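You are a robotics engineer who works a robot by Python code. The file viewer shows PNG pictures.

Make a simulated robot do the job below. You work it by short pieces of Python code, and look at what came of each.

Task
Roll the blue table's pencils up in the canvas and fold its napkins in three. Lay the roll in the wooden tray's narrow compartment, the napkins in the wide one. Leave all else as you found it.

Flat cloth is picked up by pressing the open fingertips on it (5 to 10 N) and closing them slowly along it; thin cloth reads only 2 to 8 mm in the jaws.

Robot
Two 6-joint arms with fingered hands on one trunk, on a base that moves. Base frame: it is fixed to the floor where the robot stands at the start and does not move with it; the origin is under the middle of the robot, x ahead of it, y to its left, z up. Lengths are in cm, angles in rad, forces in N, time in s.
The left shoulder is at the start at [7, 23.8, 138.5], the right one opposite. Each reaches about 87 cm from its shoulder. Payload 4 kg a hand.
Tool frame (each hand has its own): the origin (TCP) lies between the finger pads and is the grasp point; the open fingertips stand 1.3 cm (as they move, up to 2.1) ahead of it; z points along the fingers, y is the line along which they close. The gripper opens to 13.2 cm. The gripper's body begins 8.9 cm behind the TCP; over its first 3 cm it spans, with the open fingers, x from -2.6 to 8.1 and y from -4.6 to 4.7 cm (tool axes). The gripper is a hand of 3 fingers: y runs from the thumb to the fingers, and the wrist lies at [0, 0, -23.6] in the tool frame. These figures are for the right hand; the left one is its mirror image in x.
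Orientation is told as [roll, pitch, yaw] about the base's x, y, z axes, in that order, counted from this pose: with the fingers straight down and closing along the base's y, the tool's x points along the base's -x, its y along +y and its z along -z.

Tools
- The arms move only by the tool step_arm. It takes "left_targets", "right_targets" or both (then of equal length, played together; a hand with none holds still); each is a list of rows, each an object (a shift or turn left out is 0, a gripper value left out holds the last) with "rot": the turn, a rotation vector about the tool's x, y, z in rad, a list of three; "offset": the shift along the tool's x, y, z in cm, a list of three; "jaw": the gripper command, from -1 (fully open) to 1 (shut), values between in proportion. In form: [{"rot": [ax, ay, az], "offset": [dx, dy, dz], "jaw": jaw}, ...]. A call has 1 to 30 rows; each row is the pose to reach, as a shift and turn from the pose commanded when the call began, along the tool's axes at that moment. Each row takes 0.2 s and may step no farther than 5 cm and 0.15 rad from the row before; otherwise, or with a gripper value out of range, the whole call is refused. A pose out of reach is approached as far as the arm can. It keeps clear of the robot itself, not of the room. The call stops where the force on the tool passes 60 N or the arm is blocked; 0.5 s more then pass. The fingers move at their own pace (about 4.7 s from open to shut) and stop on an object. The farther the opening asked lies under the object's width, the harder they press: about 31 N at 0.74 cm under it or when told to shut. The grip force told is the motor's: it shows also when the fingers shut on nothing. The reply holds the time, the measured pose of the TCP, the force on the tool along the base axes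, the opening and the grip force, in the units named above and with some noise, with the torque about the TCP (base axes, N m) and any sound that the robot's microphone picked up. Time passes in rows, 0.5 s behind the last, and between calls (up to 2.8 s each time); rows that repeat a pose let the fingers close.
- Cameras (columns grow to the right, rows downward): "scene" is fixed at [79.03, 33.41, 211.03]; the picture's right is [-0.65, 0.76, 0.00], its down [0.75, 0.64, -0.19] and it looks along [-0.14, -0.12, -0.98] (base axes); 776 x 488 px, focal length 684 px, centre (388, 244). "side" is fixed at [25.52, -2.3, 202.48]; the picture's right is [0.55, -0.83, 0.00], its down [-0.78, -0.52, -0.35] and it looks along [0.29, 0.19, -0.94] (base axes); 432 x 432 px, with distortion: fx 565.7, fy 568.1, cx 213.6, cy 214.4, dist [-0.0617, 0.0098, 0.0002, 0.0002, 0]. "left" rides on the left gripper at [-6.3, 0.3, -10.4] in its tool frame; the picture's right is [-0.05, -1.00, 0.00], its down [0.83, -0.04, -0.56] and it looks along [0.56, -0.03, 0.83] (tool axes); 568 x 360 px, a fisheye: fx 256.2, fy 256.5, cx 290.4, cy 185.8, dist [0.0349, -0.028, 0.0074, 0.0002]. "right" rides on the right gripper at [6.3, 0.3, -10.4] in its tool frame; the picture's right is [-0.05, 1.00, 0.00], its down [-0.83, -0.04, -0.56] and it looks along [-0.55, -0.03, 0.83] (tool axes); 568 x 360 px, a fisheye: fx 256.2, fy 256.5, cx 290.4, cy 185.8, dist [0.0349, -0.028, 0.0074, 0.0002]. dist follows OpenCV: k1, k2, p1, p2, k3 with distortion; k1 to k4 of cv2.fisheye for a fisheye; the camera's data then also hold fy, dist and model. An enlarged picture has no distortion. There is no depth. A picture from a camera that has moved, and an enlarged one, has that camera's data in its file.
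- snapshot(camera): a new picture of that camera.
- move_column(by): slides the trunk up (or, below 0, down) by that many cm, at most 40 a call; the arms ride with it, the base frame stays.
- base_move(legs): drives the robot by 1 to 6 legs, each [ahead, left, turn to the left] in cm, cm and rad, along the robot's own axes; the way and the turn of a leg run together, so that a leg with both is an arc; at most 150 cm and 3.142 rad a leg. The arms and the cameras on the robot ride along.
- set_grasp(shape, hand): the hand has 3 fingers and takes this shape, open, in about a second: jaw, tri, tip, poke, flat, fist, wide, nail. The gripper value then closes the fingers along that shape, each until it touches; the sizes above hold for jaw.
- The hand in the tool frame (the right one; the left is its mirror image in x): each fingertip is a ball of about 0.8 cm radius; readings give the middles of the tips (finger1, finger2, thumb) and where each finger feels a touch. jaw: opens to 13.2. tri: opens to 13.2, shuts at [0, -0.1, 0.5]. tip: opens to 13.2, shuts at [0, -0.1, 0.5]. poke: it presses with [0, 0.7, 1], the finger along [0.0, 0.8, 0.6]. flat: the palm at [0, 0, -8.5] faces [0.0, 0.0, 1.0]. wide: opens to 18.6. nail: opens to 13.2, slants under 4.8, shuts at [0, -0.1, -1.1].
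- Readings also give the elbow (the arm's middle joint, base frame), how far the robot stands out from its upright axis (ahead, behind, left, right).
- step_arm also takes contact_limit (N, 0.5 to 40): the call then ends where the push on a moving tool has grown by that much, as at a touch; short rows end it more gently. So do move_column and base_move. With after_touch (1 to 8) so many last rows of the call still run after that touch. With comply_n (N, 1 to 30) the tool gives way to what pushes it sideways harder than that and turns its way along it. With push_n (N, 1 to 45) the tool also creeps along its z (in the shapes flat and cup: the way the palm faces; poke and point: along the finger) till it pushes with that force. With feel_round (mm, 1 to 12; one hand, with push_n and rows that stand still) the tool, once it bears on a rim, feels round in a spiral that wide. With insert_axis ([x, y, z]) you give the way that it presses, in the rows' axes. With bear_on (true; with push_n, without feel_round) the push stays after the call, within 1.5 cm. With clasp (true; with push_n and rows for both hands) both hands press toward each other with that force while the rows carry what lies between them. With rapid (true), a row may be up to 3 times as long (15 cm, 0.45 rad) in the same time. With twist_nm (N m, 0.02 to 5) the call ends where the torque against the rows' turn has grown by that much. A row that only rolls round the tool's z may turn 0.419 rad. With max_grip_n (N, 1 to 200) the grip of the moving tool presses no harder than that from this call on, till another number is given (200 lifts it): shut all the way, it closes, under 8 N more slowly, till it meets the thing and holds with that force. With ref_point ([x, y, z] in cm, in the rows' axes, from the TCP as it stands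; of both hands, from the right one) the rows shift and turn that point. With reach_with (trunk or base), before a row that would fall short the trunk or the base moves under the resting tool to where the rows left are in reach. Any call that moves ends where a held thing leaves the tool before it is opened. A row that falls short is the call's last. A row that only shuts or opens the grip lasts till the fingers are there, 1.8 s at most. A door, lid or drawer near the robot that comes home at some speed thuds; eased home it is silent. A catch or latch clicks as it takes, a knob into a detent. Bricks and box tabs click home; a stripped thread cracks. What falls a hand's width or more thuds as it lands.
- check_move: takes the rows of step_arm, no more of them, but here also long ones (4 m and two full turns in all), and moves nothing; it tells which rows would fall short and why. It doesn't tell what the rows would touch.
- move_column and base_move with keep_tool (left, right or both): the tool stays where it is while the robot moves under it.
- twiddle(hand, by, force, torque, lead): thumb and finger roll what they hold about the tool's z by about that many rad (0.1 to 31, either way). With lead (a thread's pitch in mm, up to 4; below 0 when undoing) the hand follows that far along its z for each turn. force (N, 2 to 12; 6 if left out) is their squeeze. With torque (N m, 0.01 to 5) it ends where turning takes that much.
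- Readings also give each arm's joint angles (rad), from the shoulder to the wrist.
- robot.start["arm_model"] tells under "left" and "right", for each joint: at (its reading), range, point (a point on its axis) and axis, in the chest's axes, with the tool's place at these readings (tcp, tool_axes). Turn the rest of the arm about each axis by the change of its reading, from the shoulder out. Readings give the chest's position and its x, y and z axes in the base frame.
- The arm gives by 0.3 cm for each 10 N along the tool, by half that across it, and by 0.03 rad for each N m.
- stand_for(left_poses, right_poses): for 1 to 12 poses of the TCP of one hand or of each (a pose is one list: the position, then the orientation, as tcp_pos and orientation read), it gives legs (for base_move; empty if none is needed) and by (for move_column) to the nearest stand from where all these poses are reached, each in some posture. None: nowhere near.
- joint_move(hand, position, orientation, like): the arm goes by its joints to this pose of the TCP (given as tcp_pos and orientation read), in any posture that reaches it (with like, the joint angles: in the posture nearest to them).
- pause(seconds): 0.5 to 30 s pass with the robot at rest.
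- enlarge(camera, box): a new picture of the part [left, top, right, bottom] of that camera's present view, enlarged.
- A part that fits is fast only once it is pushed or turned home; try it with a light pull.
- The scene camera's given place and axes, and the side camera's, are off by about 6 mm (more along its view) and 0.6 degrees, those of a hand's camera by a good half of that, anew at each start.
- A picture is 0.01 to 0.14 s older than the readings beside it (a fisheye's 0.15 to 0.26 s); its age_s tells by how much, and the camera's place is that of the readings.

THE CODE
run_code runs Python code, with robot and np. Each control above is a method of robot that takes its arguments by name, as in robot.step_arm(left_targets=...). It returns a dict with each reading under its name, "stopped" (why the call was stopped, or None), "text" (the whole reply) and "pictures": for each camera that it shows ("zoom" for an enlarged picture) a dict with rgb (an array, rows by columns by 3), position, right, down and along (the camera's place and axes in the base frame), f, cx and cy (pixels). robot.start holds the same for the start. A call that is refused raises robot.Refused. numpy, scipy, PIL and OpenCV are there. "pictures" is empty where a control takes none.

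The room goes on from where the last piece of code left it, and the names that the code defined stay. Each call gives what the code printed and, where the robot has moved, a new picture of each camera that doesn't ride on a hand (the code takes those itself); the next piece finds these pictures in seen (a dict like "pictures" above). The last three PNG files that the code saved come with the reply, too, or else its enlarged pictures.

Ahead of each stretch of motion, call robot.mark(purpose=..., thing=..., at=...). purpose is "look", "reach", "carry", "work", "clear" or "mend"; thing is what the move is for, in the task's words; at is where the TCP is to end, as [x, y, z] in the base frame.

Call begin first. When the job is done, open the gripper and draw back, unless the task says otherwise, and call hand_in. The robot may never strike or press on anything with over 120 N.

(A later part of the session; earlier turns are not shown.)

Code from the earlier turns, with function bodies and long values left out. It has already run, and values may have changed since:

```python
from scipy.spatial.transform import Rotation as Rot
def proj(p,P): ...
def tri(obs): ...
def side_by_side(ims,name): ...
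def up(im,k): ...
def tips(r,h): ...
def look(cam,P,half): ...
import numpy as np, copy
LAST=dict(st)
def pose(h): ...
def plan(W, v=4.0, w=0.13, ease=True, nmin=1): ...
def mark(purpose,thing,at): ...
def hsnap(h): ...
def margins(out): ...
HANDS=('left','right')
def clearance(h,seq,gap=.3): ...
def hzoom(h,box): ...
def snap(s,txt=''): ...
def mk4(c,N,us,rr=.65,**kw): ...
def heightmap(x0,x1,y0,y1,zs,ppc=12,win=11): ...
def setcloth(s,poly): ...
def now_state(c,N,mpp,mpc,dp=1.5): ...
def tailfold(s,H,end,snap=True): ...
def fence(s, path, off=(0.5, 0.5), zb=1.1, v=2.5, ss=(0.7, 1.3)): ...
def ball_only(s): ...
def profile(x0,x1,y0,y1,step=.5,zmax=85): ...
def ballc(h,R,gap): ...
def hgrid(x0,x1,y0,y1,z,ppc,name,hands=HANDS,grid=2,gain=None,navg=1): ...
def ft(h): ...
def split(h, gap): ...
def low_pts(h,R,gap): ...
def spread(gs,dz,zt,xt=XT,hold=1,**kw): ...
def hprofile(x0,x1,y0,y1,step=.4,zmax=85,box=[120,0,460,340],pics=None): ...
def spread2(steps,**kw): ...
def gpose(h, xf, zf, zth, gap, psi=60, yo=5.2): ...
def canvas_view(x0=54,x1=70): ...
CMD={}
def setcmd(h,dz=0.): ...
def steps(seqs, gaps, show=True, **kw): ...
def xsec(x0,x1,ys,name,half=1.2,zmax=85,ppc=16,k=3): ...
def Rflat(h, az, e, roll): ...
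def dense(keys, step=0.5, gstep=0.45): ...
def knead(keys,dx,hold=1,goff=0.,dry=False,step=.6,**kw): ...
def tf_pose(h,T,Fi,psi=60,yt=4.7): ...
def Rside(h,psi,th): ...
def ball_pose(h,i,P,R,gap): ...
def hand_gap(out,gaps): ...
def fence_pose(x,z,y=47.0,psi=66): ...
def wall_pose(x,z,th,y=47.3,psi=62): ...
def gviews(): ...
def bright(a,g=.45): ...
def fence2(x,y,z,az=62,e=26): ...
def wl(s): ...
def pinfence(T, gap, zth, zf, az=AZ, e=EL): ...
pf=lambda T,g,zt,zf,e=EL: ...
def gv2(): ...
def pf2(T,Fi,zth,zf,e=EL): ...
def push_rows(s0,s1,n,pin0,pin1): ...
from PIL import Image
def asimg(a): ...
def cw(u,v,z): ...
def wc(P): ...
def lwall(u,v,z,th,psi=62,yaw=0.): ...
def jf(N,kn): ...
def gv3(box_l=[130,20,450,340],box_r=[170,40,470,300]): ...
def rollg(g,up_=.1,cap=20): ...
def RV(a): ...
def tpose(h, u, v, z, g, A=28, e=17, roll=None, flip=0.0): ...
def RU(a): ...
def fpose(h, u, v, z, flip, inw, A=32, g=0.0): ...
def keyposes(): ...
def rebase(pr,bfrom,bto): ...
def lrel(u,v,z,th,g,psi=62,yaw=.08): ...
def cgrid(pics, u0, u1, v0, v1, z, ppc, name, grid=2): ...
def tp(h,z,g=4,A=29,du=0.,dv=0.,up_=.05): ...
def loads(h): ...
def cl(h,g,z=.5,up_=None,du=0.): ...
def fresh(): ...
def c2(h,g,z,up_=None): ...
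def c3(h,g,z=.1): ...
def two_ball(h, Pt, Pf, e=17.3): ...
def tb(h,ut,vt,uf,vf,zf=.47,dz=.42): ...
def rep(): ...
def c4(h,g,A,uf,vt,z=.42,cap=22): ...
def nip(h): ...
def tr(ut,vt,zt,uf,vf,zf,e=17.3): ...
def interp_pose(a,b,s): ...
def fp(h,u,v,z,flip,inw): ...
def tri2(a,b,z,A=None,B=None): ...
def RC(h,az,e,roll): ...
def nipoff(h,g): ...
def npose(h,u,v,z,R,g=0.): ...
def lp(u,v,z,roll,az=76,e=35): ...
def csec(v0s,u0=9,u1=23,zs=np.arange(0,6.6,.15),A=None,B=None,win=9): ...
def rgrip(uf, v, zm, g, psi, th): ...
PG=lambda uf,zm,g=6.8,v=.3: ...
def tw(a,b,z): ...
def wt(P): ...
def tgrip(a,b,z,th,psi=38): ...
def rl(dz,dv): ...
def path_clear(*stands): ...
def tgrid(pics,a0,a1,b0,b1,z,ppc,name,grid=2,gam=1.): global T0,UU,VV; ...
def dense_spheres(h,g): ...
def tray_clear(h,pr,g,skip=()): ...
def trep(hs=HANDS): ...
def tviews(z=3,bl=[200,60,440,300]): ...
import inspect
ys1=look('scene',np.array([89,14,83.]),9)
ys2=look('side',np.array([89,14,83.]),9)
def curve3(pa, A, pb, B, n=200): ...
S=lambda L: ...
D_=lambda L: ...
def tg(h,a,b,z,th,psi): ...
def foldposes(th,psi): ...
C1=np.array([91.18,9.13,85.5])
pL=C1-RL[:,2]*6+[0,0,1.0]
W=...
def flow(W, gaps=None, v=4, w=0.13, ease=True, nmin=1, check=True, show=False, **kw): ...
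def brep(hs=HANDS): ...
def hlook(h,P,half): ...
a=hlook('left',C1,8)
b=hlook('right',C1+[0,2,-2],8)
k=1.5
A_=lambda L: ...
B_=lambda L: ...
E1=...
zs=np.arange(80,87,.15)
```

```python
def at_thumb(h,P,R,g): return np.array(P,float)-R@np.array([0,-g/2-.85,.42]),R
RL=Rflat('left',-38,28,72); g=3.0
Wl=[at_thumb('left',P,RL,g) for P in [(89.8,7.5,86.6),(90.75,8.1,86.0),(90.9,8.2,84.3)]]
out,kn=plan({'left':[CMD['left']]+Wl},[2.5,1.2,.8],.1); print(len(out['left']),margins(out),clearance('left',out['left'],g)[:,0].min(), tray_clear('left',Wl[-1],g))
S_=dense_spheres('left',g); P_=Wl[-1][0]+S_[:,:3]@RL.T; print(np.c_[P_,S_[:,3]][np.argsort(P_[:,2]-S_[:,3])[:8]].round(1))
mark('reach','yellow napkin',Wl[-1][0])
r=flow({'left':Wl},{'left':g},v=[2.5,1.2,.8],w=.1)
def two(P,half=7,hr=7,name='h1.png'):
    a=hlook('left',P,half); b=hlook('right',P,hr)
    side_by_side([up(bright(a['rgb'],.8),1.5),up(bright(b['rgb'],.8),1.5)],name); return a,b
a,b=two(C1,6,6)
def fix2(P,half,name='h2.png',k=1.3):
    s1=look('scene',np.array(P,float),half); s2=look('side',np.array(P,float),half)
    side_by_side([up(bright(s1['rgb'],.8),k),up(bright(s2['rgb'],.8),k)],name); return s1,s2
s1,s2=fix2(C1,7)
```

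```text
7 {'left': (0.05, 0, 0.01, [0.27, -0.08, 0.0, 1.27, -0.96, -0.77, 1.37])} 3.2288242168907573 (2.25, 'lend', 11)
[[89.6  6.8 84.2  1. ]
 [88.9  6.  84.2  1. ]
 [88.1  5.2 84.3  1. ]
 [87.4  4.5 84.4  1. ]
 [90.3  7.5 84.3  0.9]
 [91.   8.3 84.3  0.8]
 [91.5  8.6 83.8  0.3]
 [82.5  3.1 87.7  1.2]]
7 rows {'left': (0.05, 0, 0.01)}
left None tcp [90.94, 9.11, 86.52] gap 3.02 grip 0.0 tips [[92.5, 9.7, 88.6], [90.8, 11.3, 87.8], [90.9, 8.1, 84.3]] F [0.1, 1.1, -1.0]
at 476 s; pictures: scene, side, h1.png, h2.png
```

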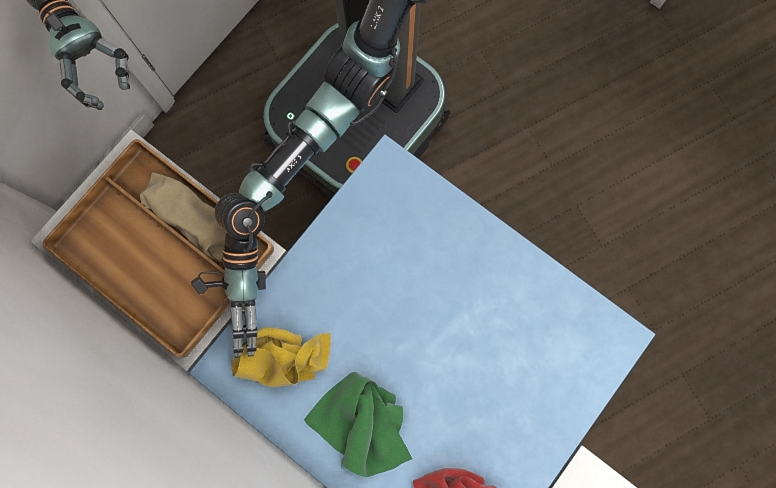

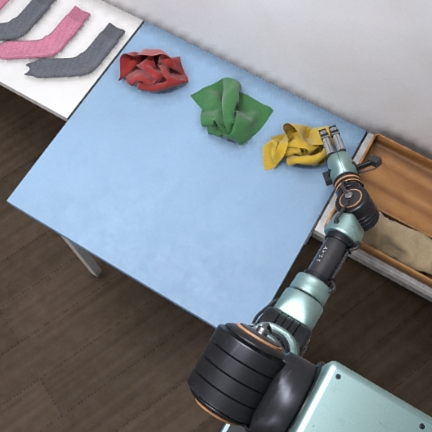

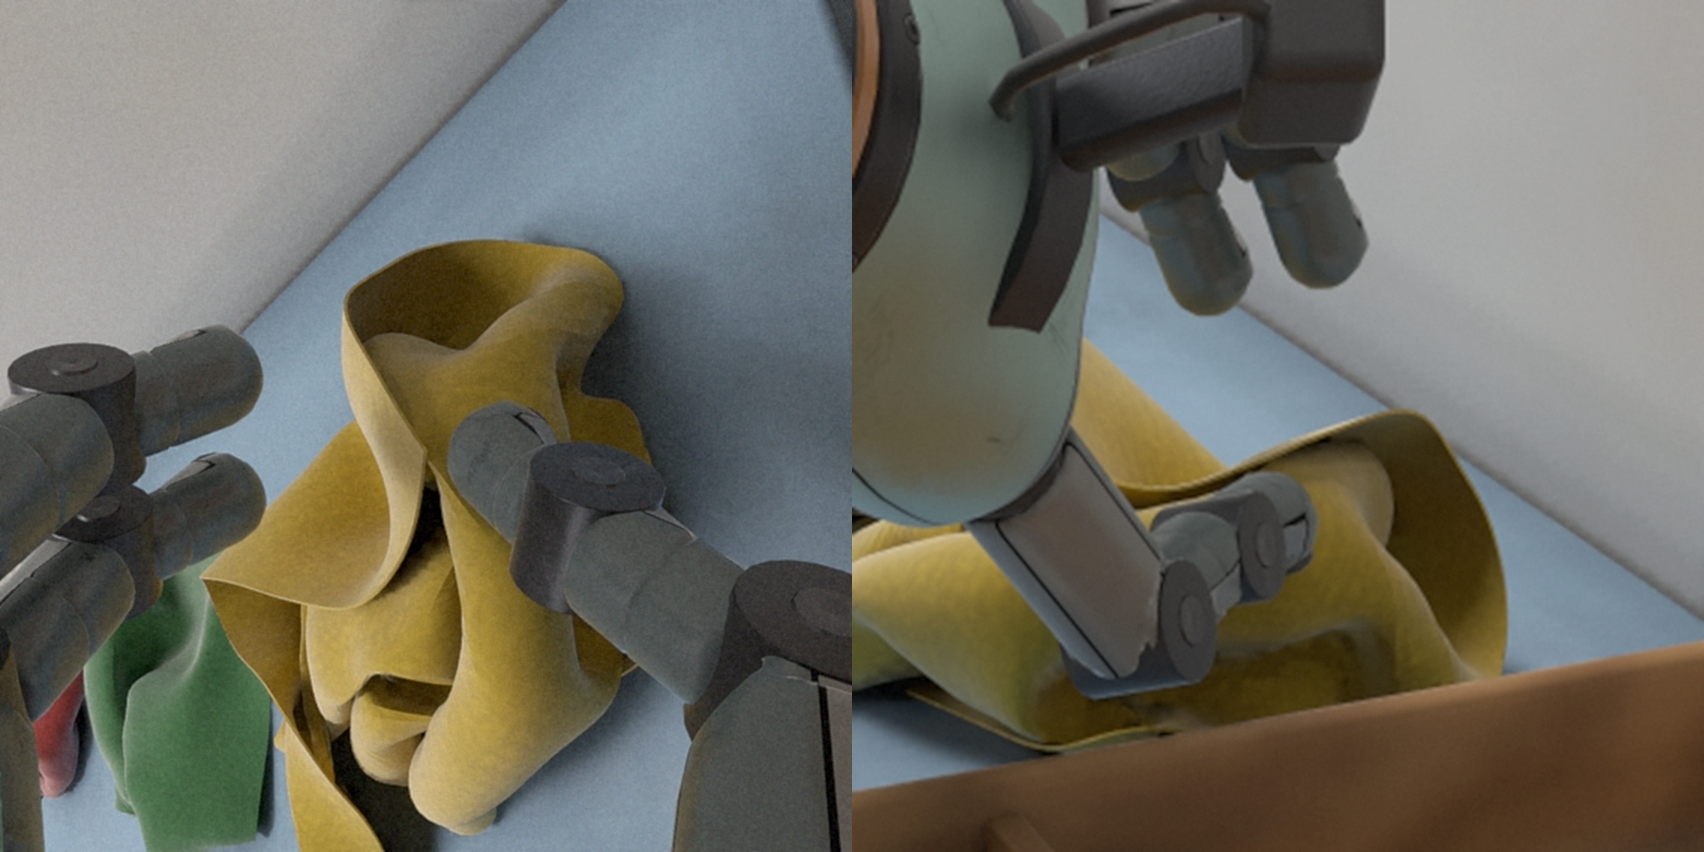

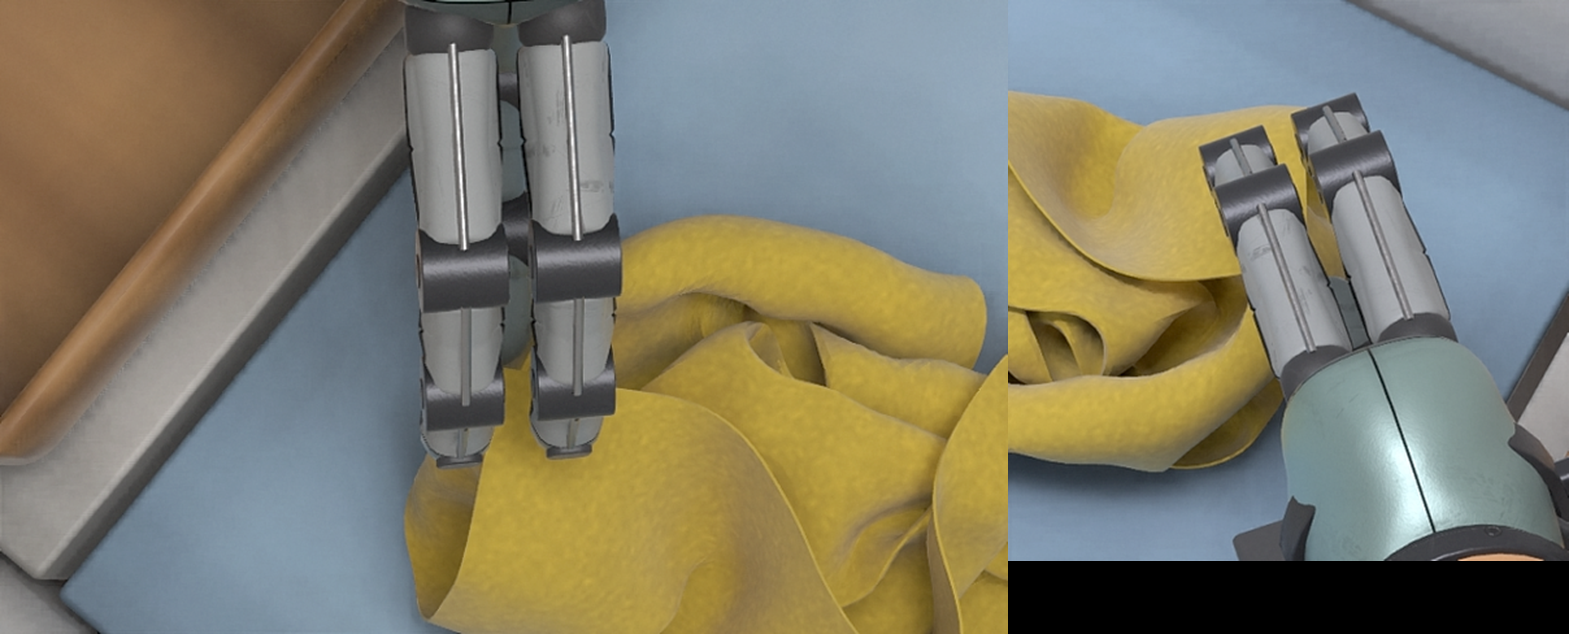

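```python
print('C1 now',tri([(a,425/1.5,450/1.5),(b,(1245-852)/1.5,468/1.5)]))
Wl=[at_thumb('left',P,RL,g) for P in [(91.0,8.7,83.5),(91.3,9.8,83.2)]]
r=flow({'left':Wl},{'left':g},v=.6,w=.1)
a,b=two(C1,6,6); s1,s2=fix2(C1,7)
```

```text
C1 now (array([90.852,  8.963, 85.39 ]), [0.25, 0.25])
5 rows {'left': (0.08, 0, 0.02)}
left None tcp [91.36, 10.71, 85.41] gap 3.02 grip 0.1 tips [[92.9, 11.3, 87.4], [91.3, 12.9, 86.7], [91.3, 9.7, 83.2]] F [0.0, 1.0, -0.9]
at 477 s; pictures: scene, side, h1.png, h2.png
```

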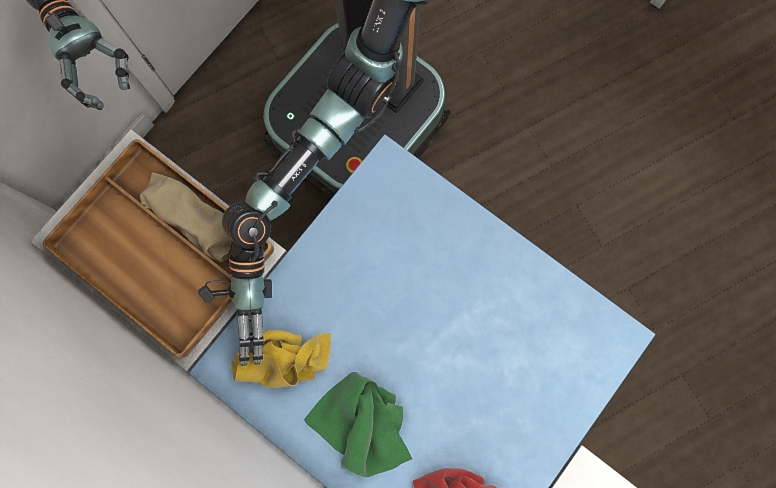

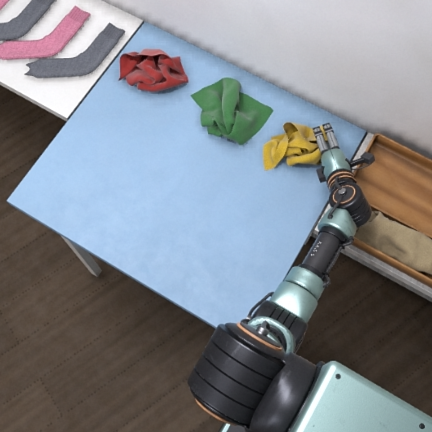

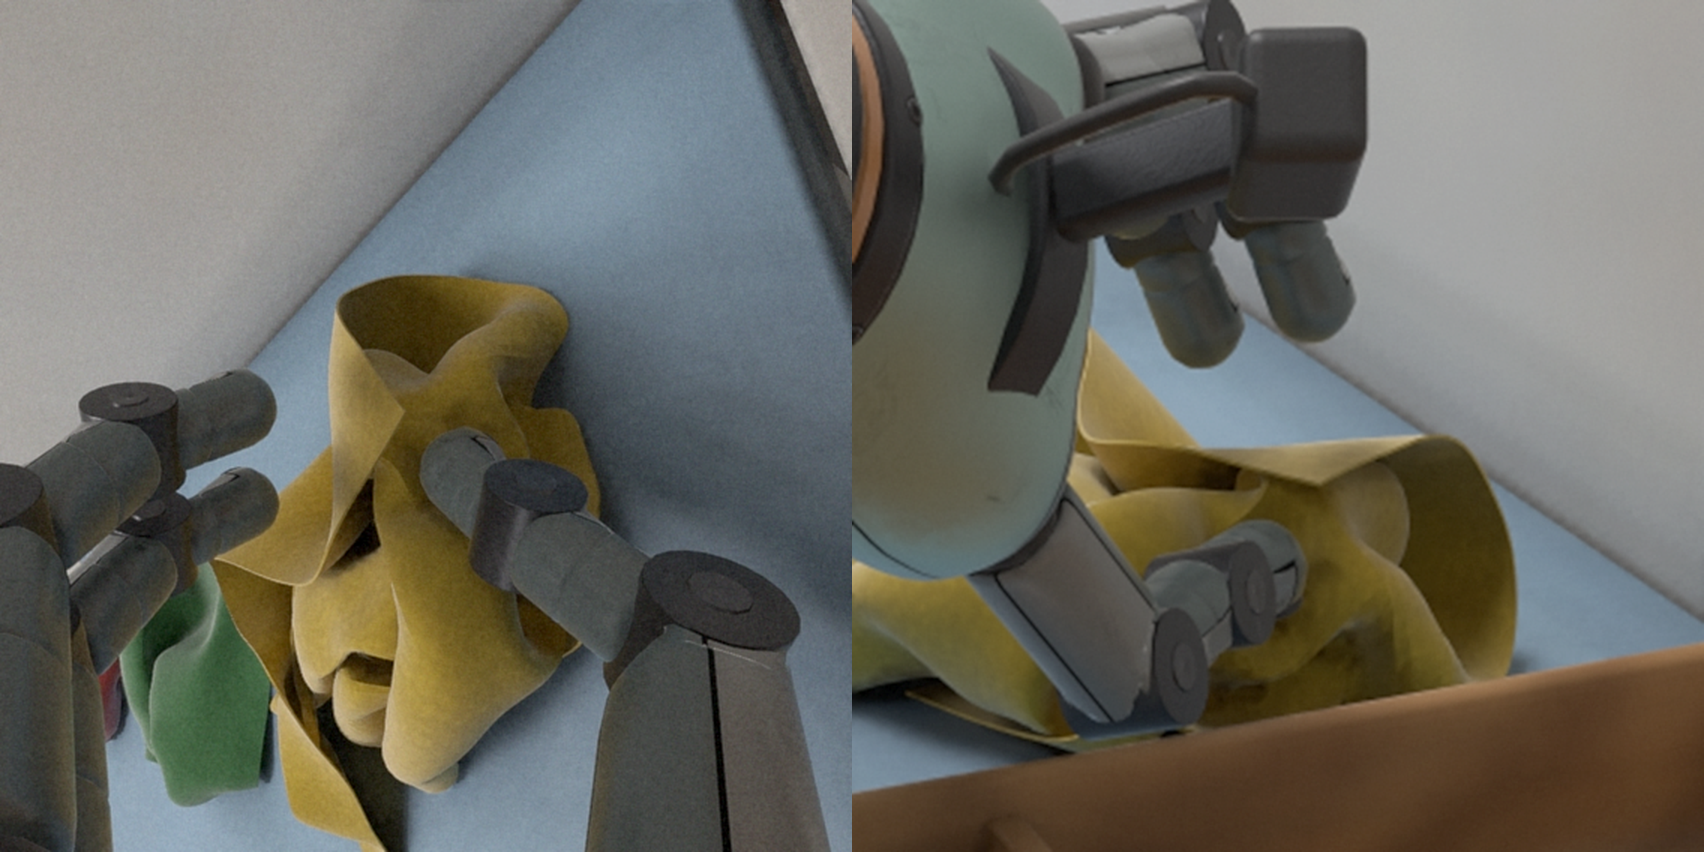

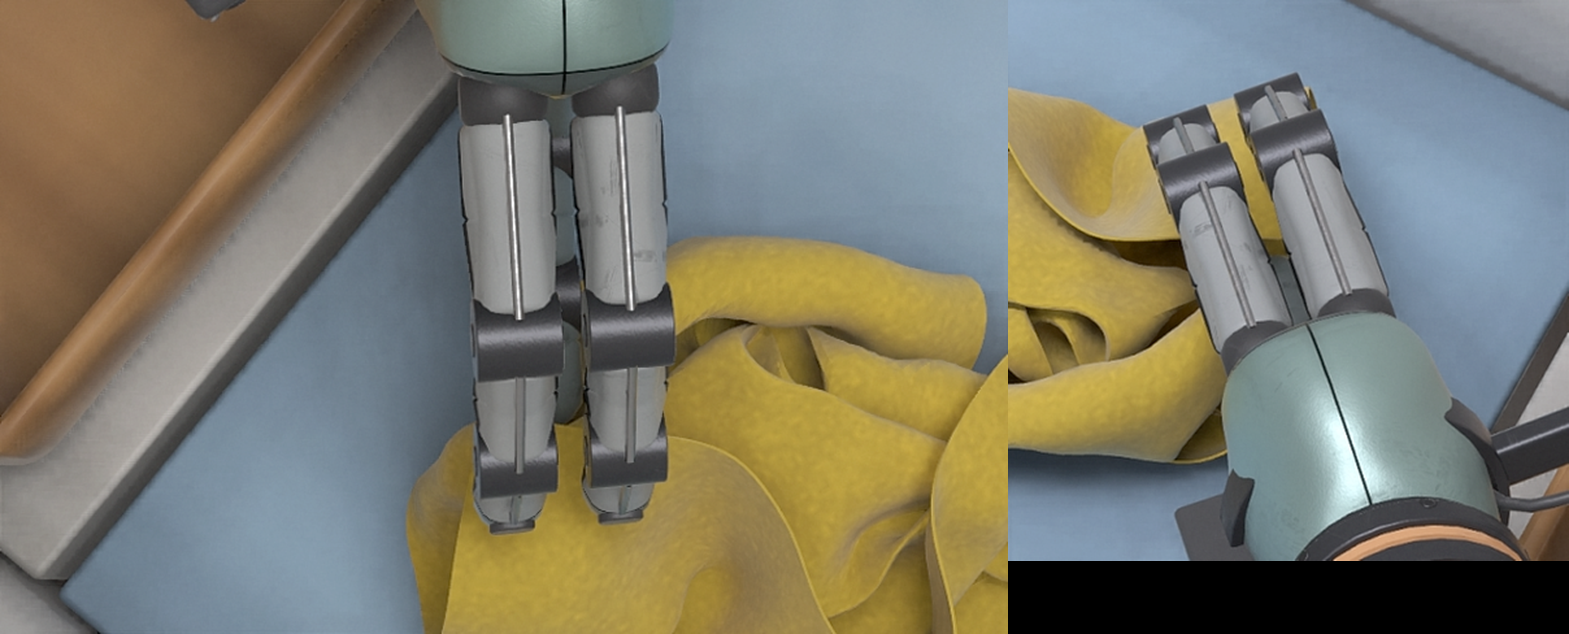

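```python
c,e=tri([(a,405/1.5,411/1.5),(b,(1319-852)/1.5,487/1.5)]); print(c,e)
Ea=curve3(a,A_([(405,411),(370,360),(337,310),(345,294)]),b,B_([(1319,487),(1360,462),(1405,440),(1440,437)]),80); print(Ea[::3].round(1))
Eb=curve3(a,A_([(405,411),(370,475),(335,528),(327,562),(308,585)]),s1,[(x/1.3,y/1.3) for x,y in [(478,418),(570,426),(690,440),(735,455),(775,510)]],80); print(Eb[::3].round(1))
print('tube',tri([(a,385/1.5,462/1.5),(b,(1262-852)/1.5,487/1.5)]), tri([(a,380/1.5,350/1.5),(b,(1385-852)/1.5,465/1.5)]))
p,R=pose('left'); print('tool',((np.vstack([c,Ea[::5,:3],Eb[::5,:3]])-p)@R).round(1))
```

```text
[92.35   9.691 84.656] [0.03, 0.03]
[[92.4  9.6 84.7  0. ]
 [92.8  9.8 84.8  0. ]
 [93.3 10.  84.9  0. ]
 [93.7 10.2 85.   0. ]
 [94.4 10.8 84.9  0. ]
 [95.3 11.5 84.7  0. ]
 [95.4 11.  84.9  0.2]]
[[92.3  9.5 84.8  0. ]
 [91.9 10.1 84.8  0. ]
 [91.5 10.7 84.8  0. ]
 [91.1 11.3 84.9  0. ]
 [90.6 11.9 85.1  0. ]
 [90.1 12.7 84.9  0. ]
 [89.5 13.7 84.7  0. ]]
tube (array([91.651, 10.874, 84.391]), [0.02, 0.02]) (array([93.807, 10.049, 84.768]), [0.04, 0.04])
tool [[-1.2 -1.   0.5]
 [-1.2 -1.   0.4]
 [-1.6 -0.6  1.1]
 [-1.9 -0.1  1.8]
 [-2.   0.4  3.5]
 [-1.3 -1.   0.3]
 [-0.2 -0.6  0.3]
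 [ 0.9 -0.   0.3]
 [ 2.4  0.4  0.4]]
at 477 s; pictures: none, as the robot has not moved
```

```python
Wl=[at_thumb('left',P,RL,g) for P in [(92.1,9.8,83.55),(92.5,10.2,84.2),(92.65,10.5,84.9)]]
r=flow({'left':Wl},{'left':g},v=.6,w=.1)
a,b=two(c,6,6)
```

```text
6 rows {'left': (0.11, 0, 0.01)}
left None tcp [92.78, 11.41, 87.13] gap 3.02 grip 0.1 tips [[94.4, 12.0, 89.2], [92.7, 13.6, 88.4], [92.8, 10.4, 84.9]] F [0.1, 1.2, -0.8]
at 479 s; pictures: scene, side, h1.png
```

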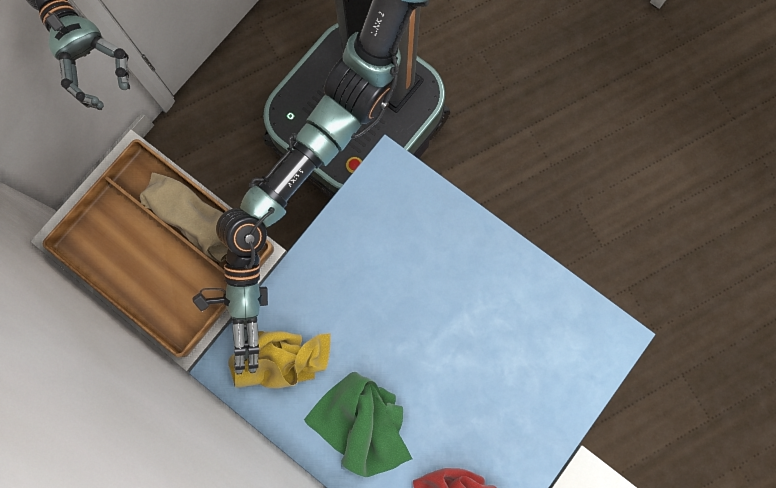

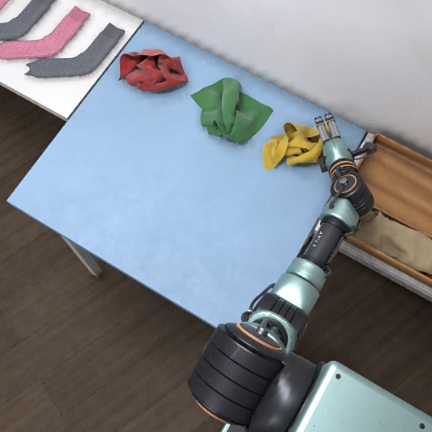

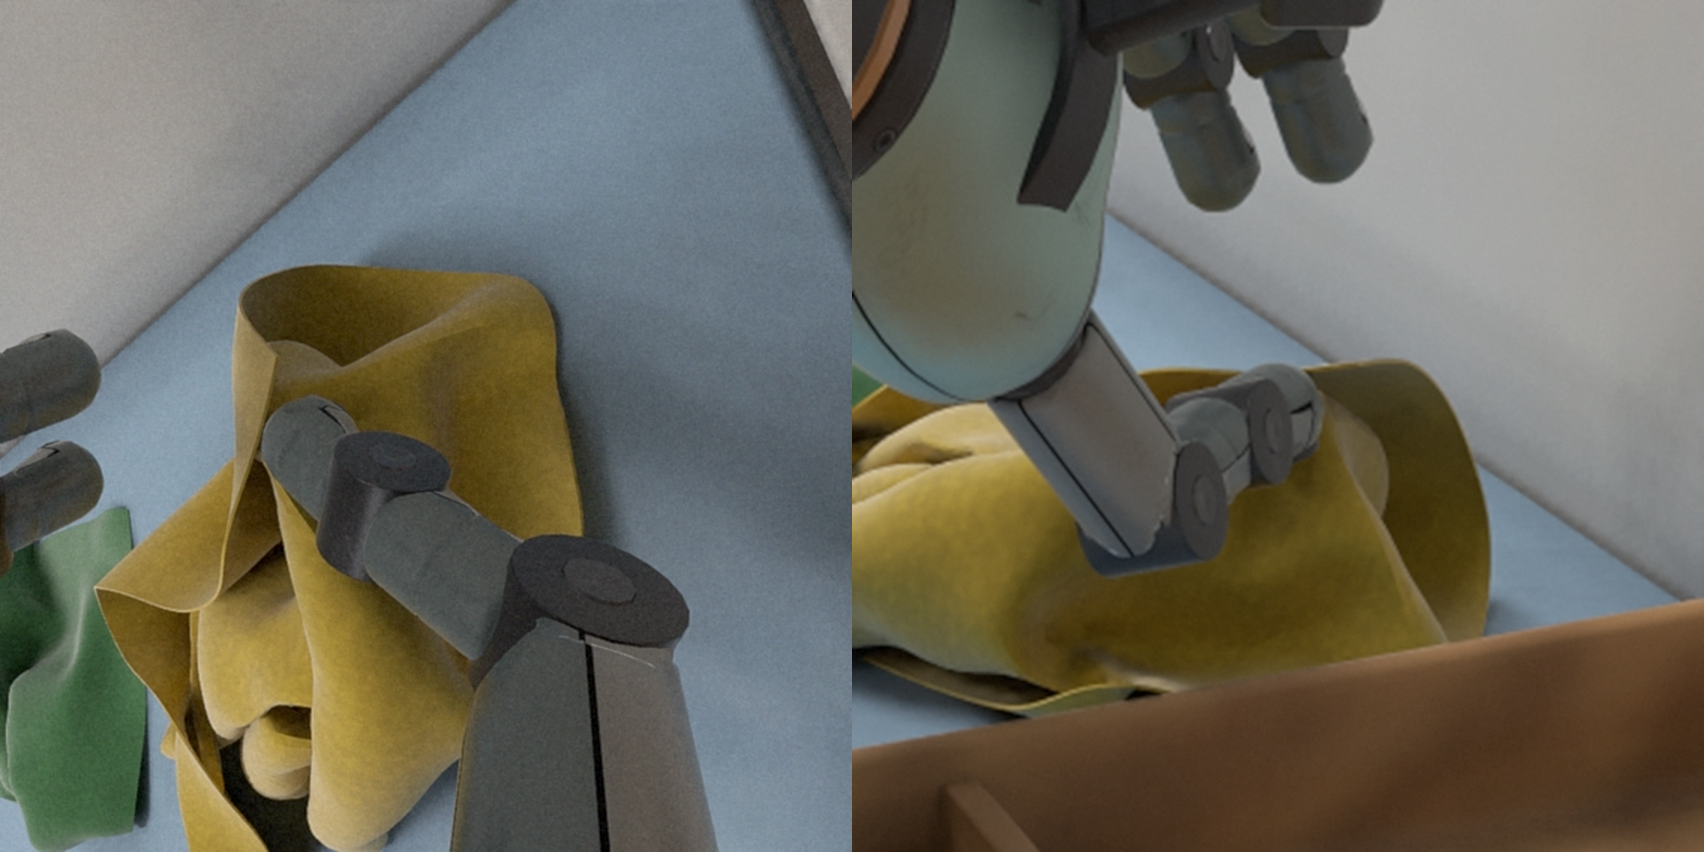

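```python
s1,s2=fix2(c+[1,2,0],6,k=1.6)
a=hlook('left',c+[1,1.5,.3],3.5); Image.fromarray(up(bright(a['rgb'],.75),1.5)).save('h1.png')
```

```text
at 479 s; pictures: h2.png, h1.png
```

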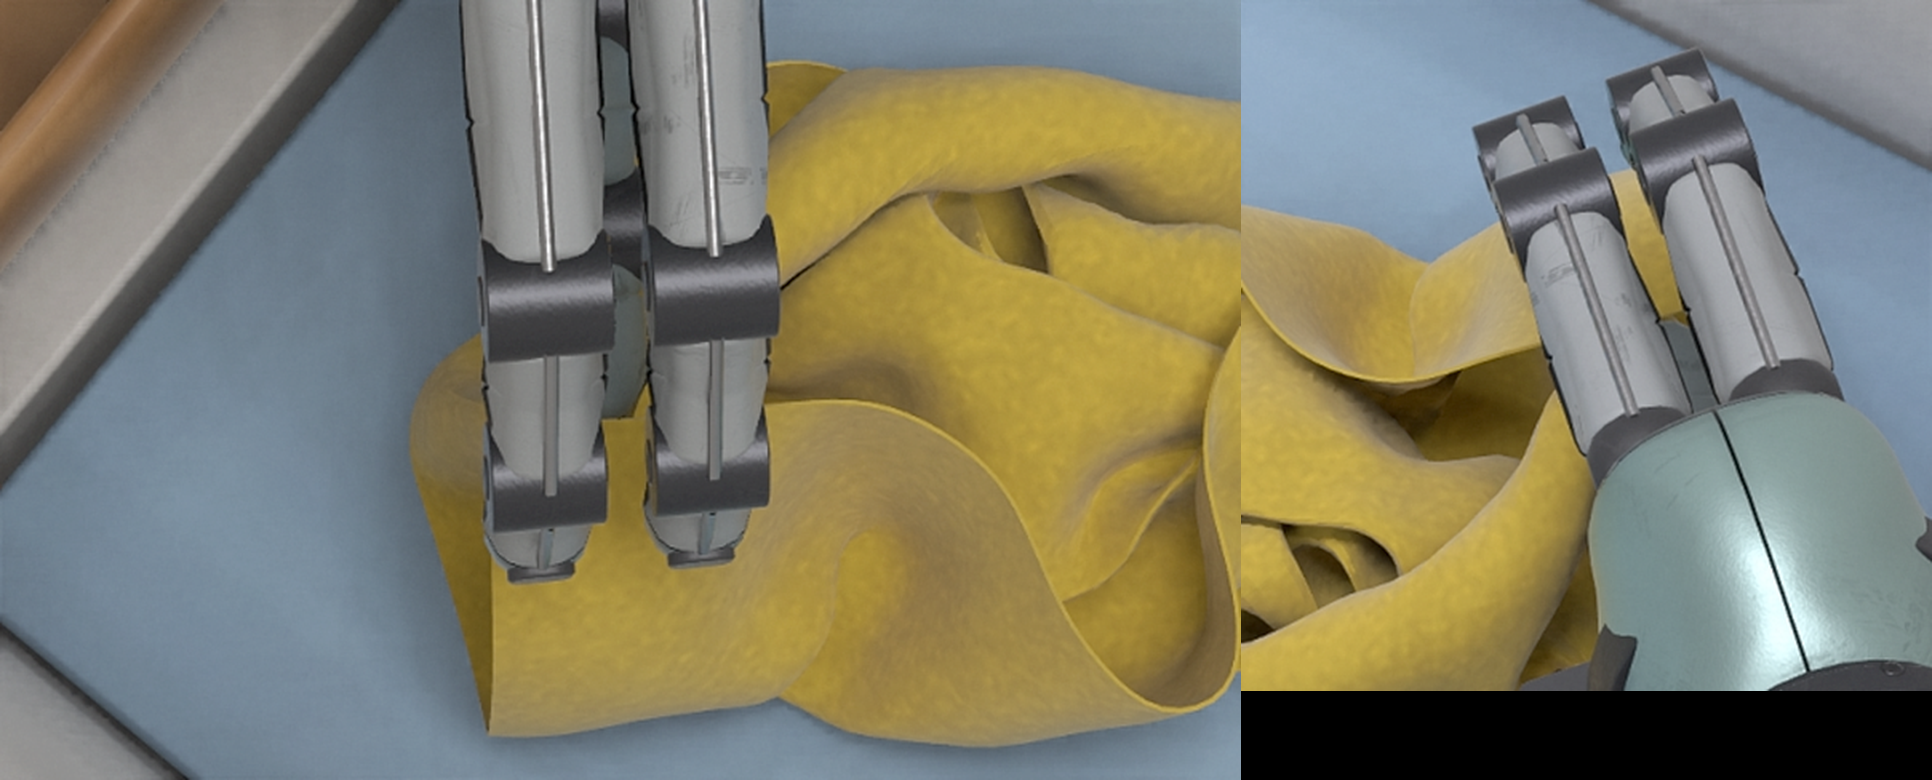

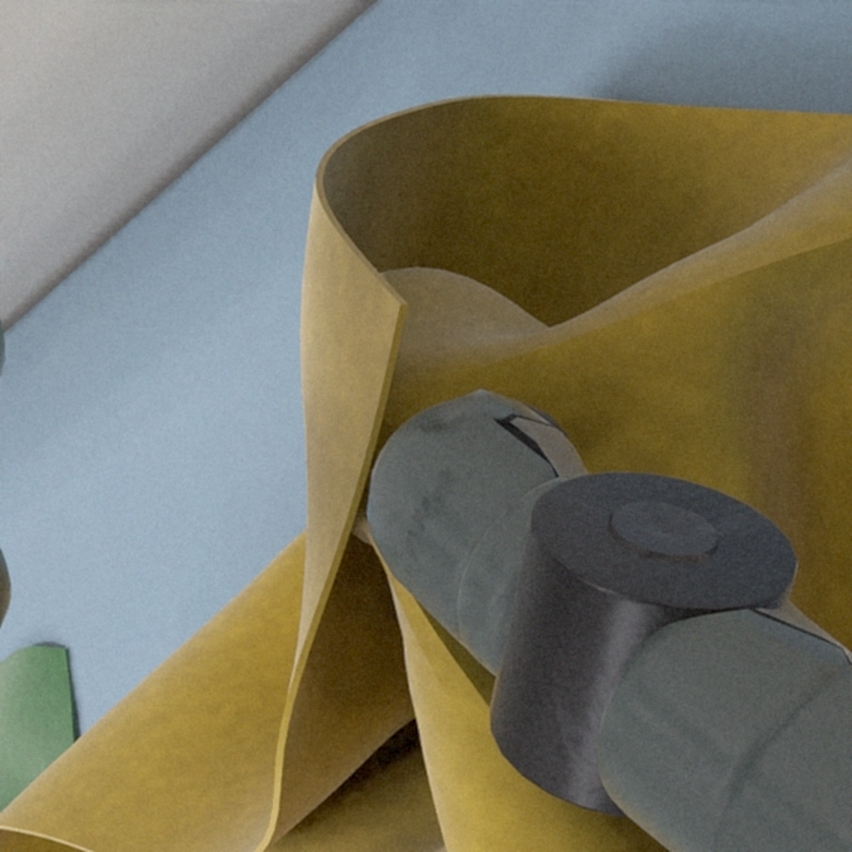

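```python
RL2=Rflat('left',-38,36,76)
Wl=[at_thumb('left',(93.1,10.75,85.7),Rflat('left',-38,32,74),g),at_thumb('left',(93.75,11.2,86.4),RL2,g)]
r=flow({'left':Wl},{'left':g},v=.5,w=.1)
c=np.array([94.3,11.3,86.5]); a,b=two(c,4.5,6); s1,s2=fix2(c,6)
```

```text
6 rows {'left': (0.14, 0, 0.01)}
left None tcp [94.2, 12.2, 88.56] gap 3.02 grip 0.0 tips [[96.1, 12.8, 90.3], [94.4, 14.4, 89.8], [93.8, 11.1, 86.4]] F [0.1, 0.6, -0.8]
at 480 s; pictures: scene, side, h1.png, h2.png
```

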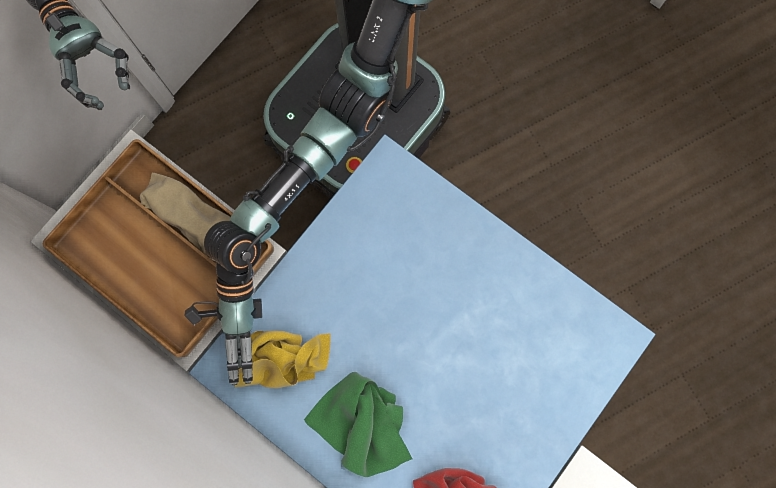

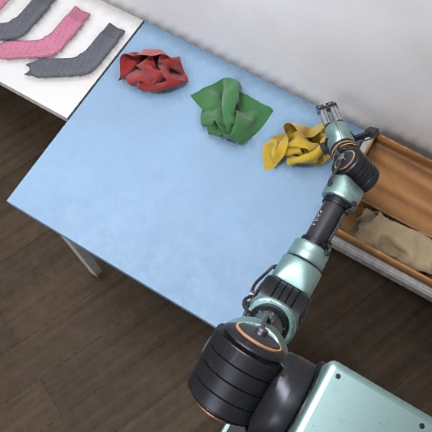

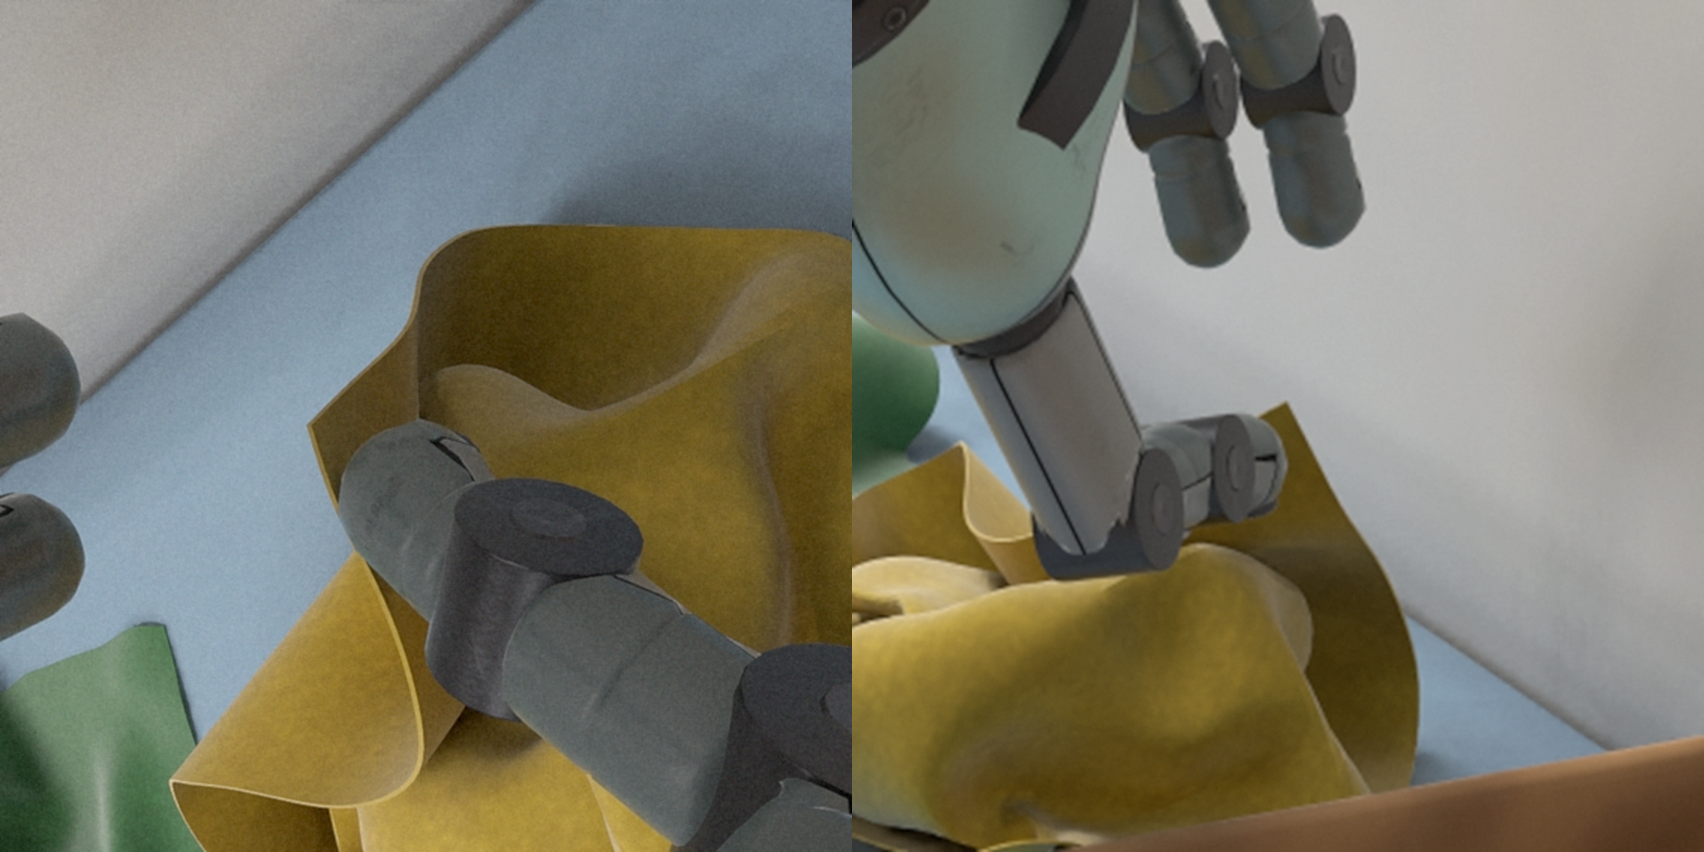

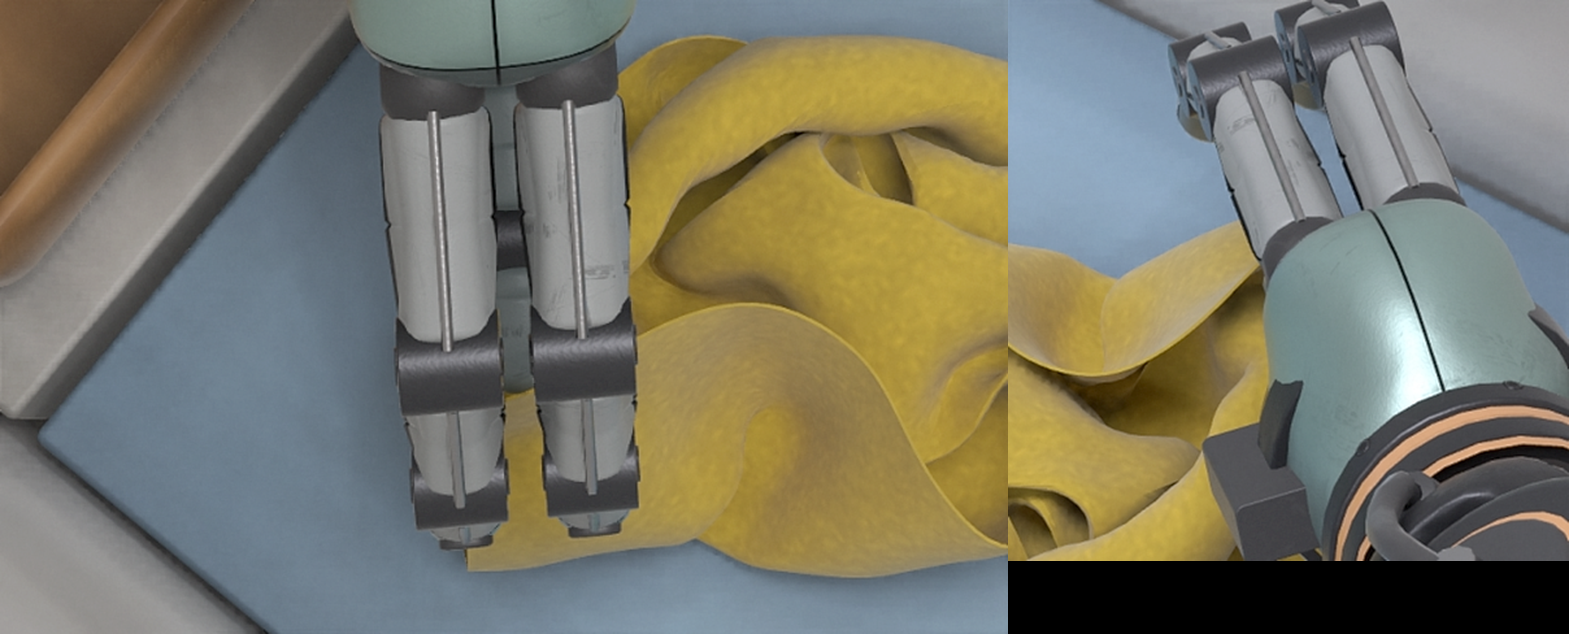

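```python
c,e=tri([(a,308/1.5,426/1.5),(b,(1286-852)/1.5,402/1.5)]); print(c,e)
Ea=curve3(a,A_([(308,426),(360,375),(408,325),(422,268),(465,230),(540,224)]),b,B_([(1286,402),(1318,465),(1350,530),(1385,580),(1410,640),(1418,700)]),80); print(Ea[::2].round(1))
print('tube',tri([(a,470/1.5,366/1.5),(b,(1280-852)/1.5,575/1.5)]))
Eb=curve3(a,A_([(308,426),(335,505),(380,600),(410,690),(421,760),(390,800)]),s1,[(x/1.3,y/1.3) for x,y in [(440,410),(515,394),(635,335),(700,308),(760,303),(830,335)]],80); print(Eb[::2].round(1))
```

```text
[94.76  11.713 87.354] [0.08, 0.08]
[[94.9 11.9 87.1  0. ]
 [95.2 12.  86.5  0. ]
 [95.5 11.9 86.   0. ]
 [95.8 11.8 85.5  0. ]
 [96.2 11.9 84.8  0. ]
 [96.8 12.2 84.   0. ]
 [97.6 12.6 83.   0. ]
 [98.1 12.7 81.9  0.1]
 [98.  12.3 81.6  0.1]
 [97.8 11.8 81.5  0.1]]
tube (array([95.119, 11.718, 84.16 ]), [0.39, 0.39])
[[94.8 11.5 87.5  0. ]
 [94.3 11.8 87.2  0. ]
 [93.9 11.9 87.   0. ]
 [93.4 12.1 86.7  0. ]
 [92.9 12.2 86.5  0. ]
 [92.4 12.4 86.2  0. ]
 [91.9 12.6 85.9  0. ]
 [91.3 12.9 85.7  0. ]
 [90.7 13.4 85.2  0. ]
 [90.2 14.  85.1  0. ]]
at 480 s; pictures: none, as the robot has not moved
```

```python
def Rzy(z,y):
    z=np.array(z,float); z/=np.linalg.norm(z); y=np.array(y,float); y-=z*(y@z); y/=np.linalg.norm(y); return np.c_[np.cross(y,z),y,z]
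RL3=Rzy((.26,.2,-.94),(.2,.94,.28))
R0=CMD['left'][1]; Ps=np.linspace((93.75,11.2,86.4),(94.15,11.35,85.35),10)[1:]; gs=np.linspace(3,1.7,10)[1:]; ss=np.array([.07,.2,.34,.48,.62,.75,.86,.95,1])
seq=[at_thumb('left',P,interp_pose((np.zeros(3),R0),(np.zeros(3),RL3),s)[1],g_) for P,s,g_ in zip(Ps,ss,gs)]
print(margins({'left':seq}), clearance('left',seq,3)[:,[0,2]].round(1).T, Rot.from_matrix(RL3@R0.T).magnitude())
m=margins({'left':seq})['left']; assert m[0]>0 and m[2]<.1
r=steps({'left':seq},list(gs),show=False); brep(['left'])
c=np.array([94.3,12,85.8]); a,b=two(c,4.5,6); s1,s2=fix2(c,6)
```

```text
{'left': (0.2, 0, 0.0, [0.83, 0.13, 0.0, 0.7, -0.08, -1.25, 1.22])} [[5.3 5.1 4.9 4.8 4.6 4.5 4.3 4.2 4.1]
 [4.8 4.7 4.6 4.6 4.4 3.6 3.  2.5 2.2]] 0.7350339943719096
left None tcp [94.37, 12.83, 86.22] gap 1.6 grip 0.0 tips [[95.9, 13.8, 86.4], [93.6, 14.3, 85.9], [94.1, 11.8, 85.8]] F [0.2, 0.0, 0.0]
at 482 s; pictures: scene, side, h1.png, h2.png
```

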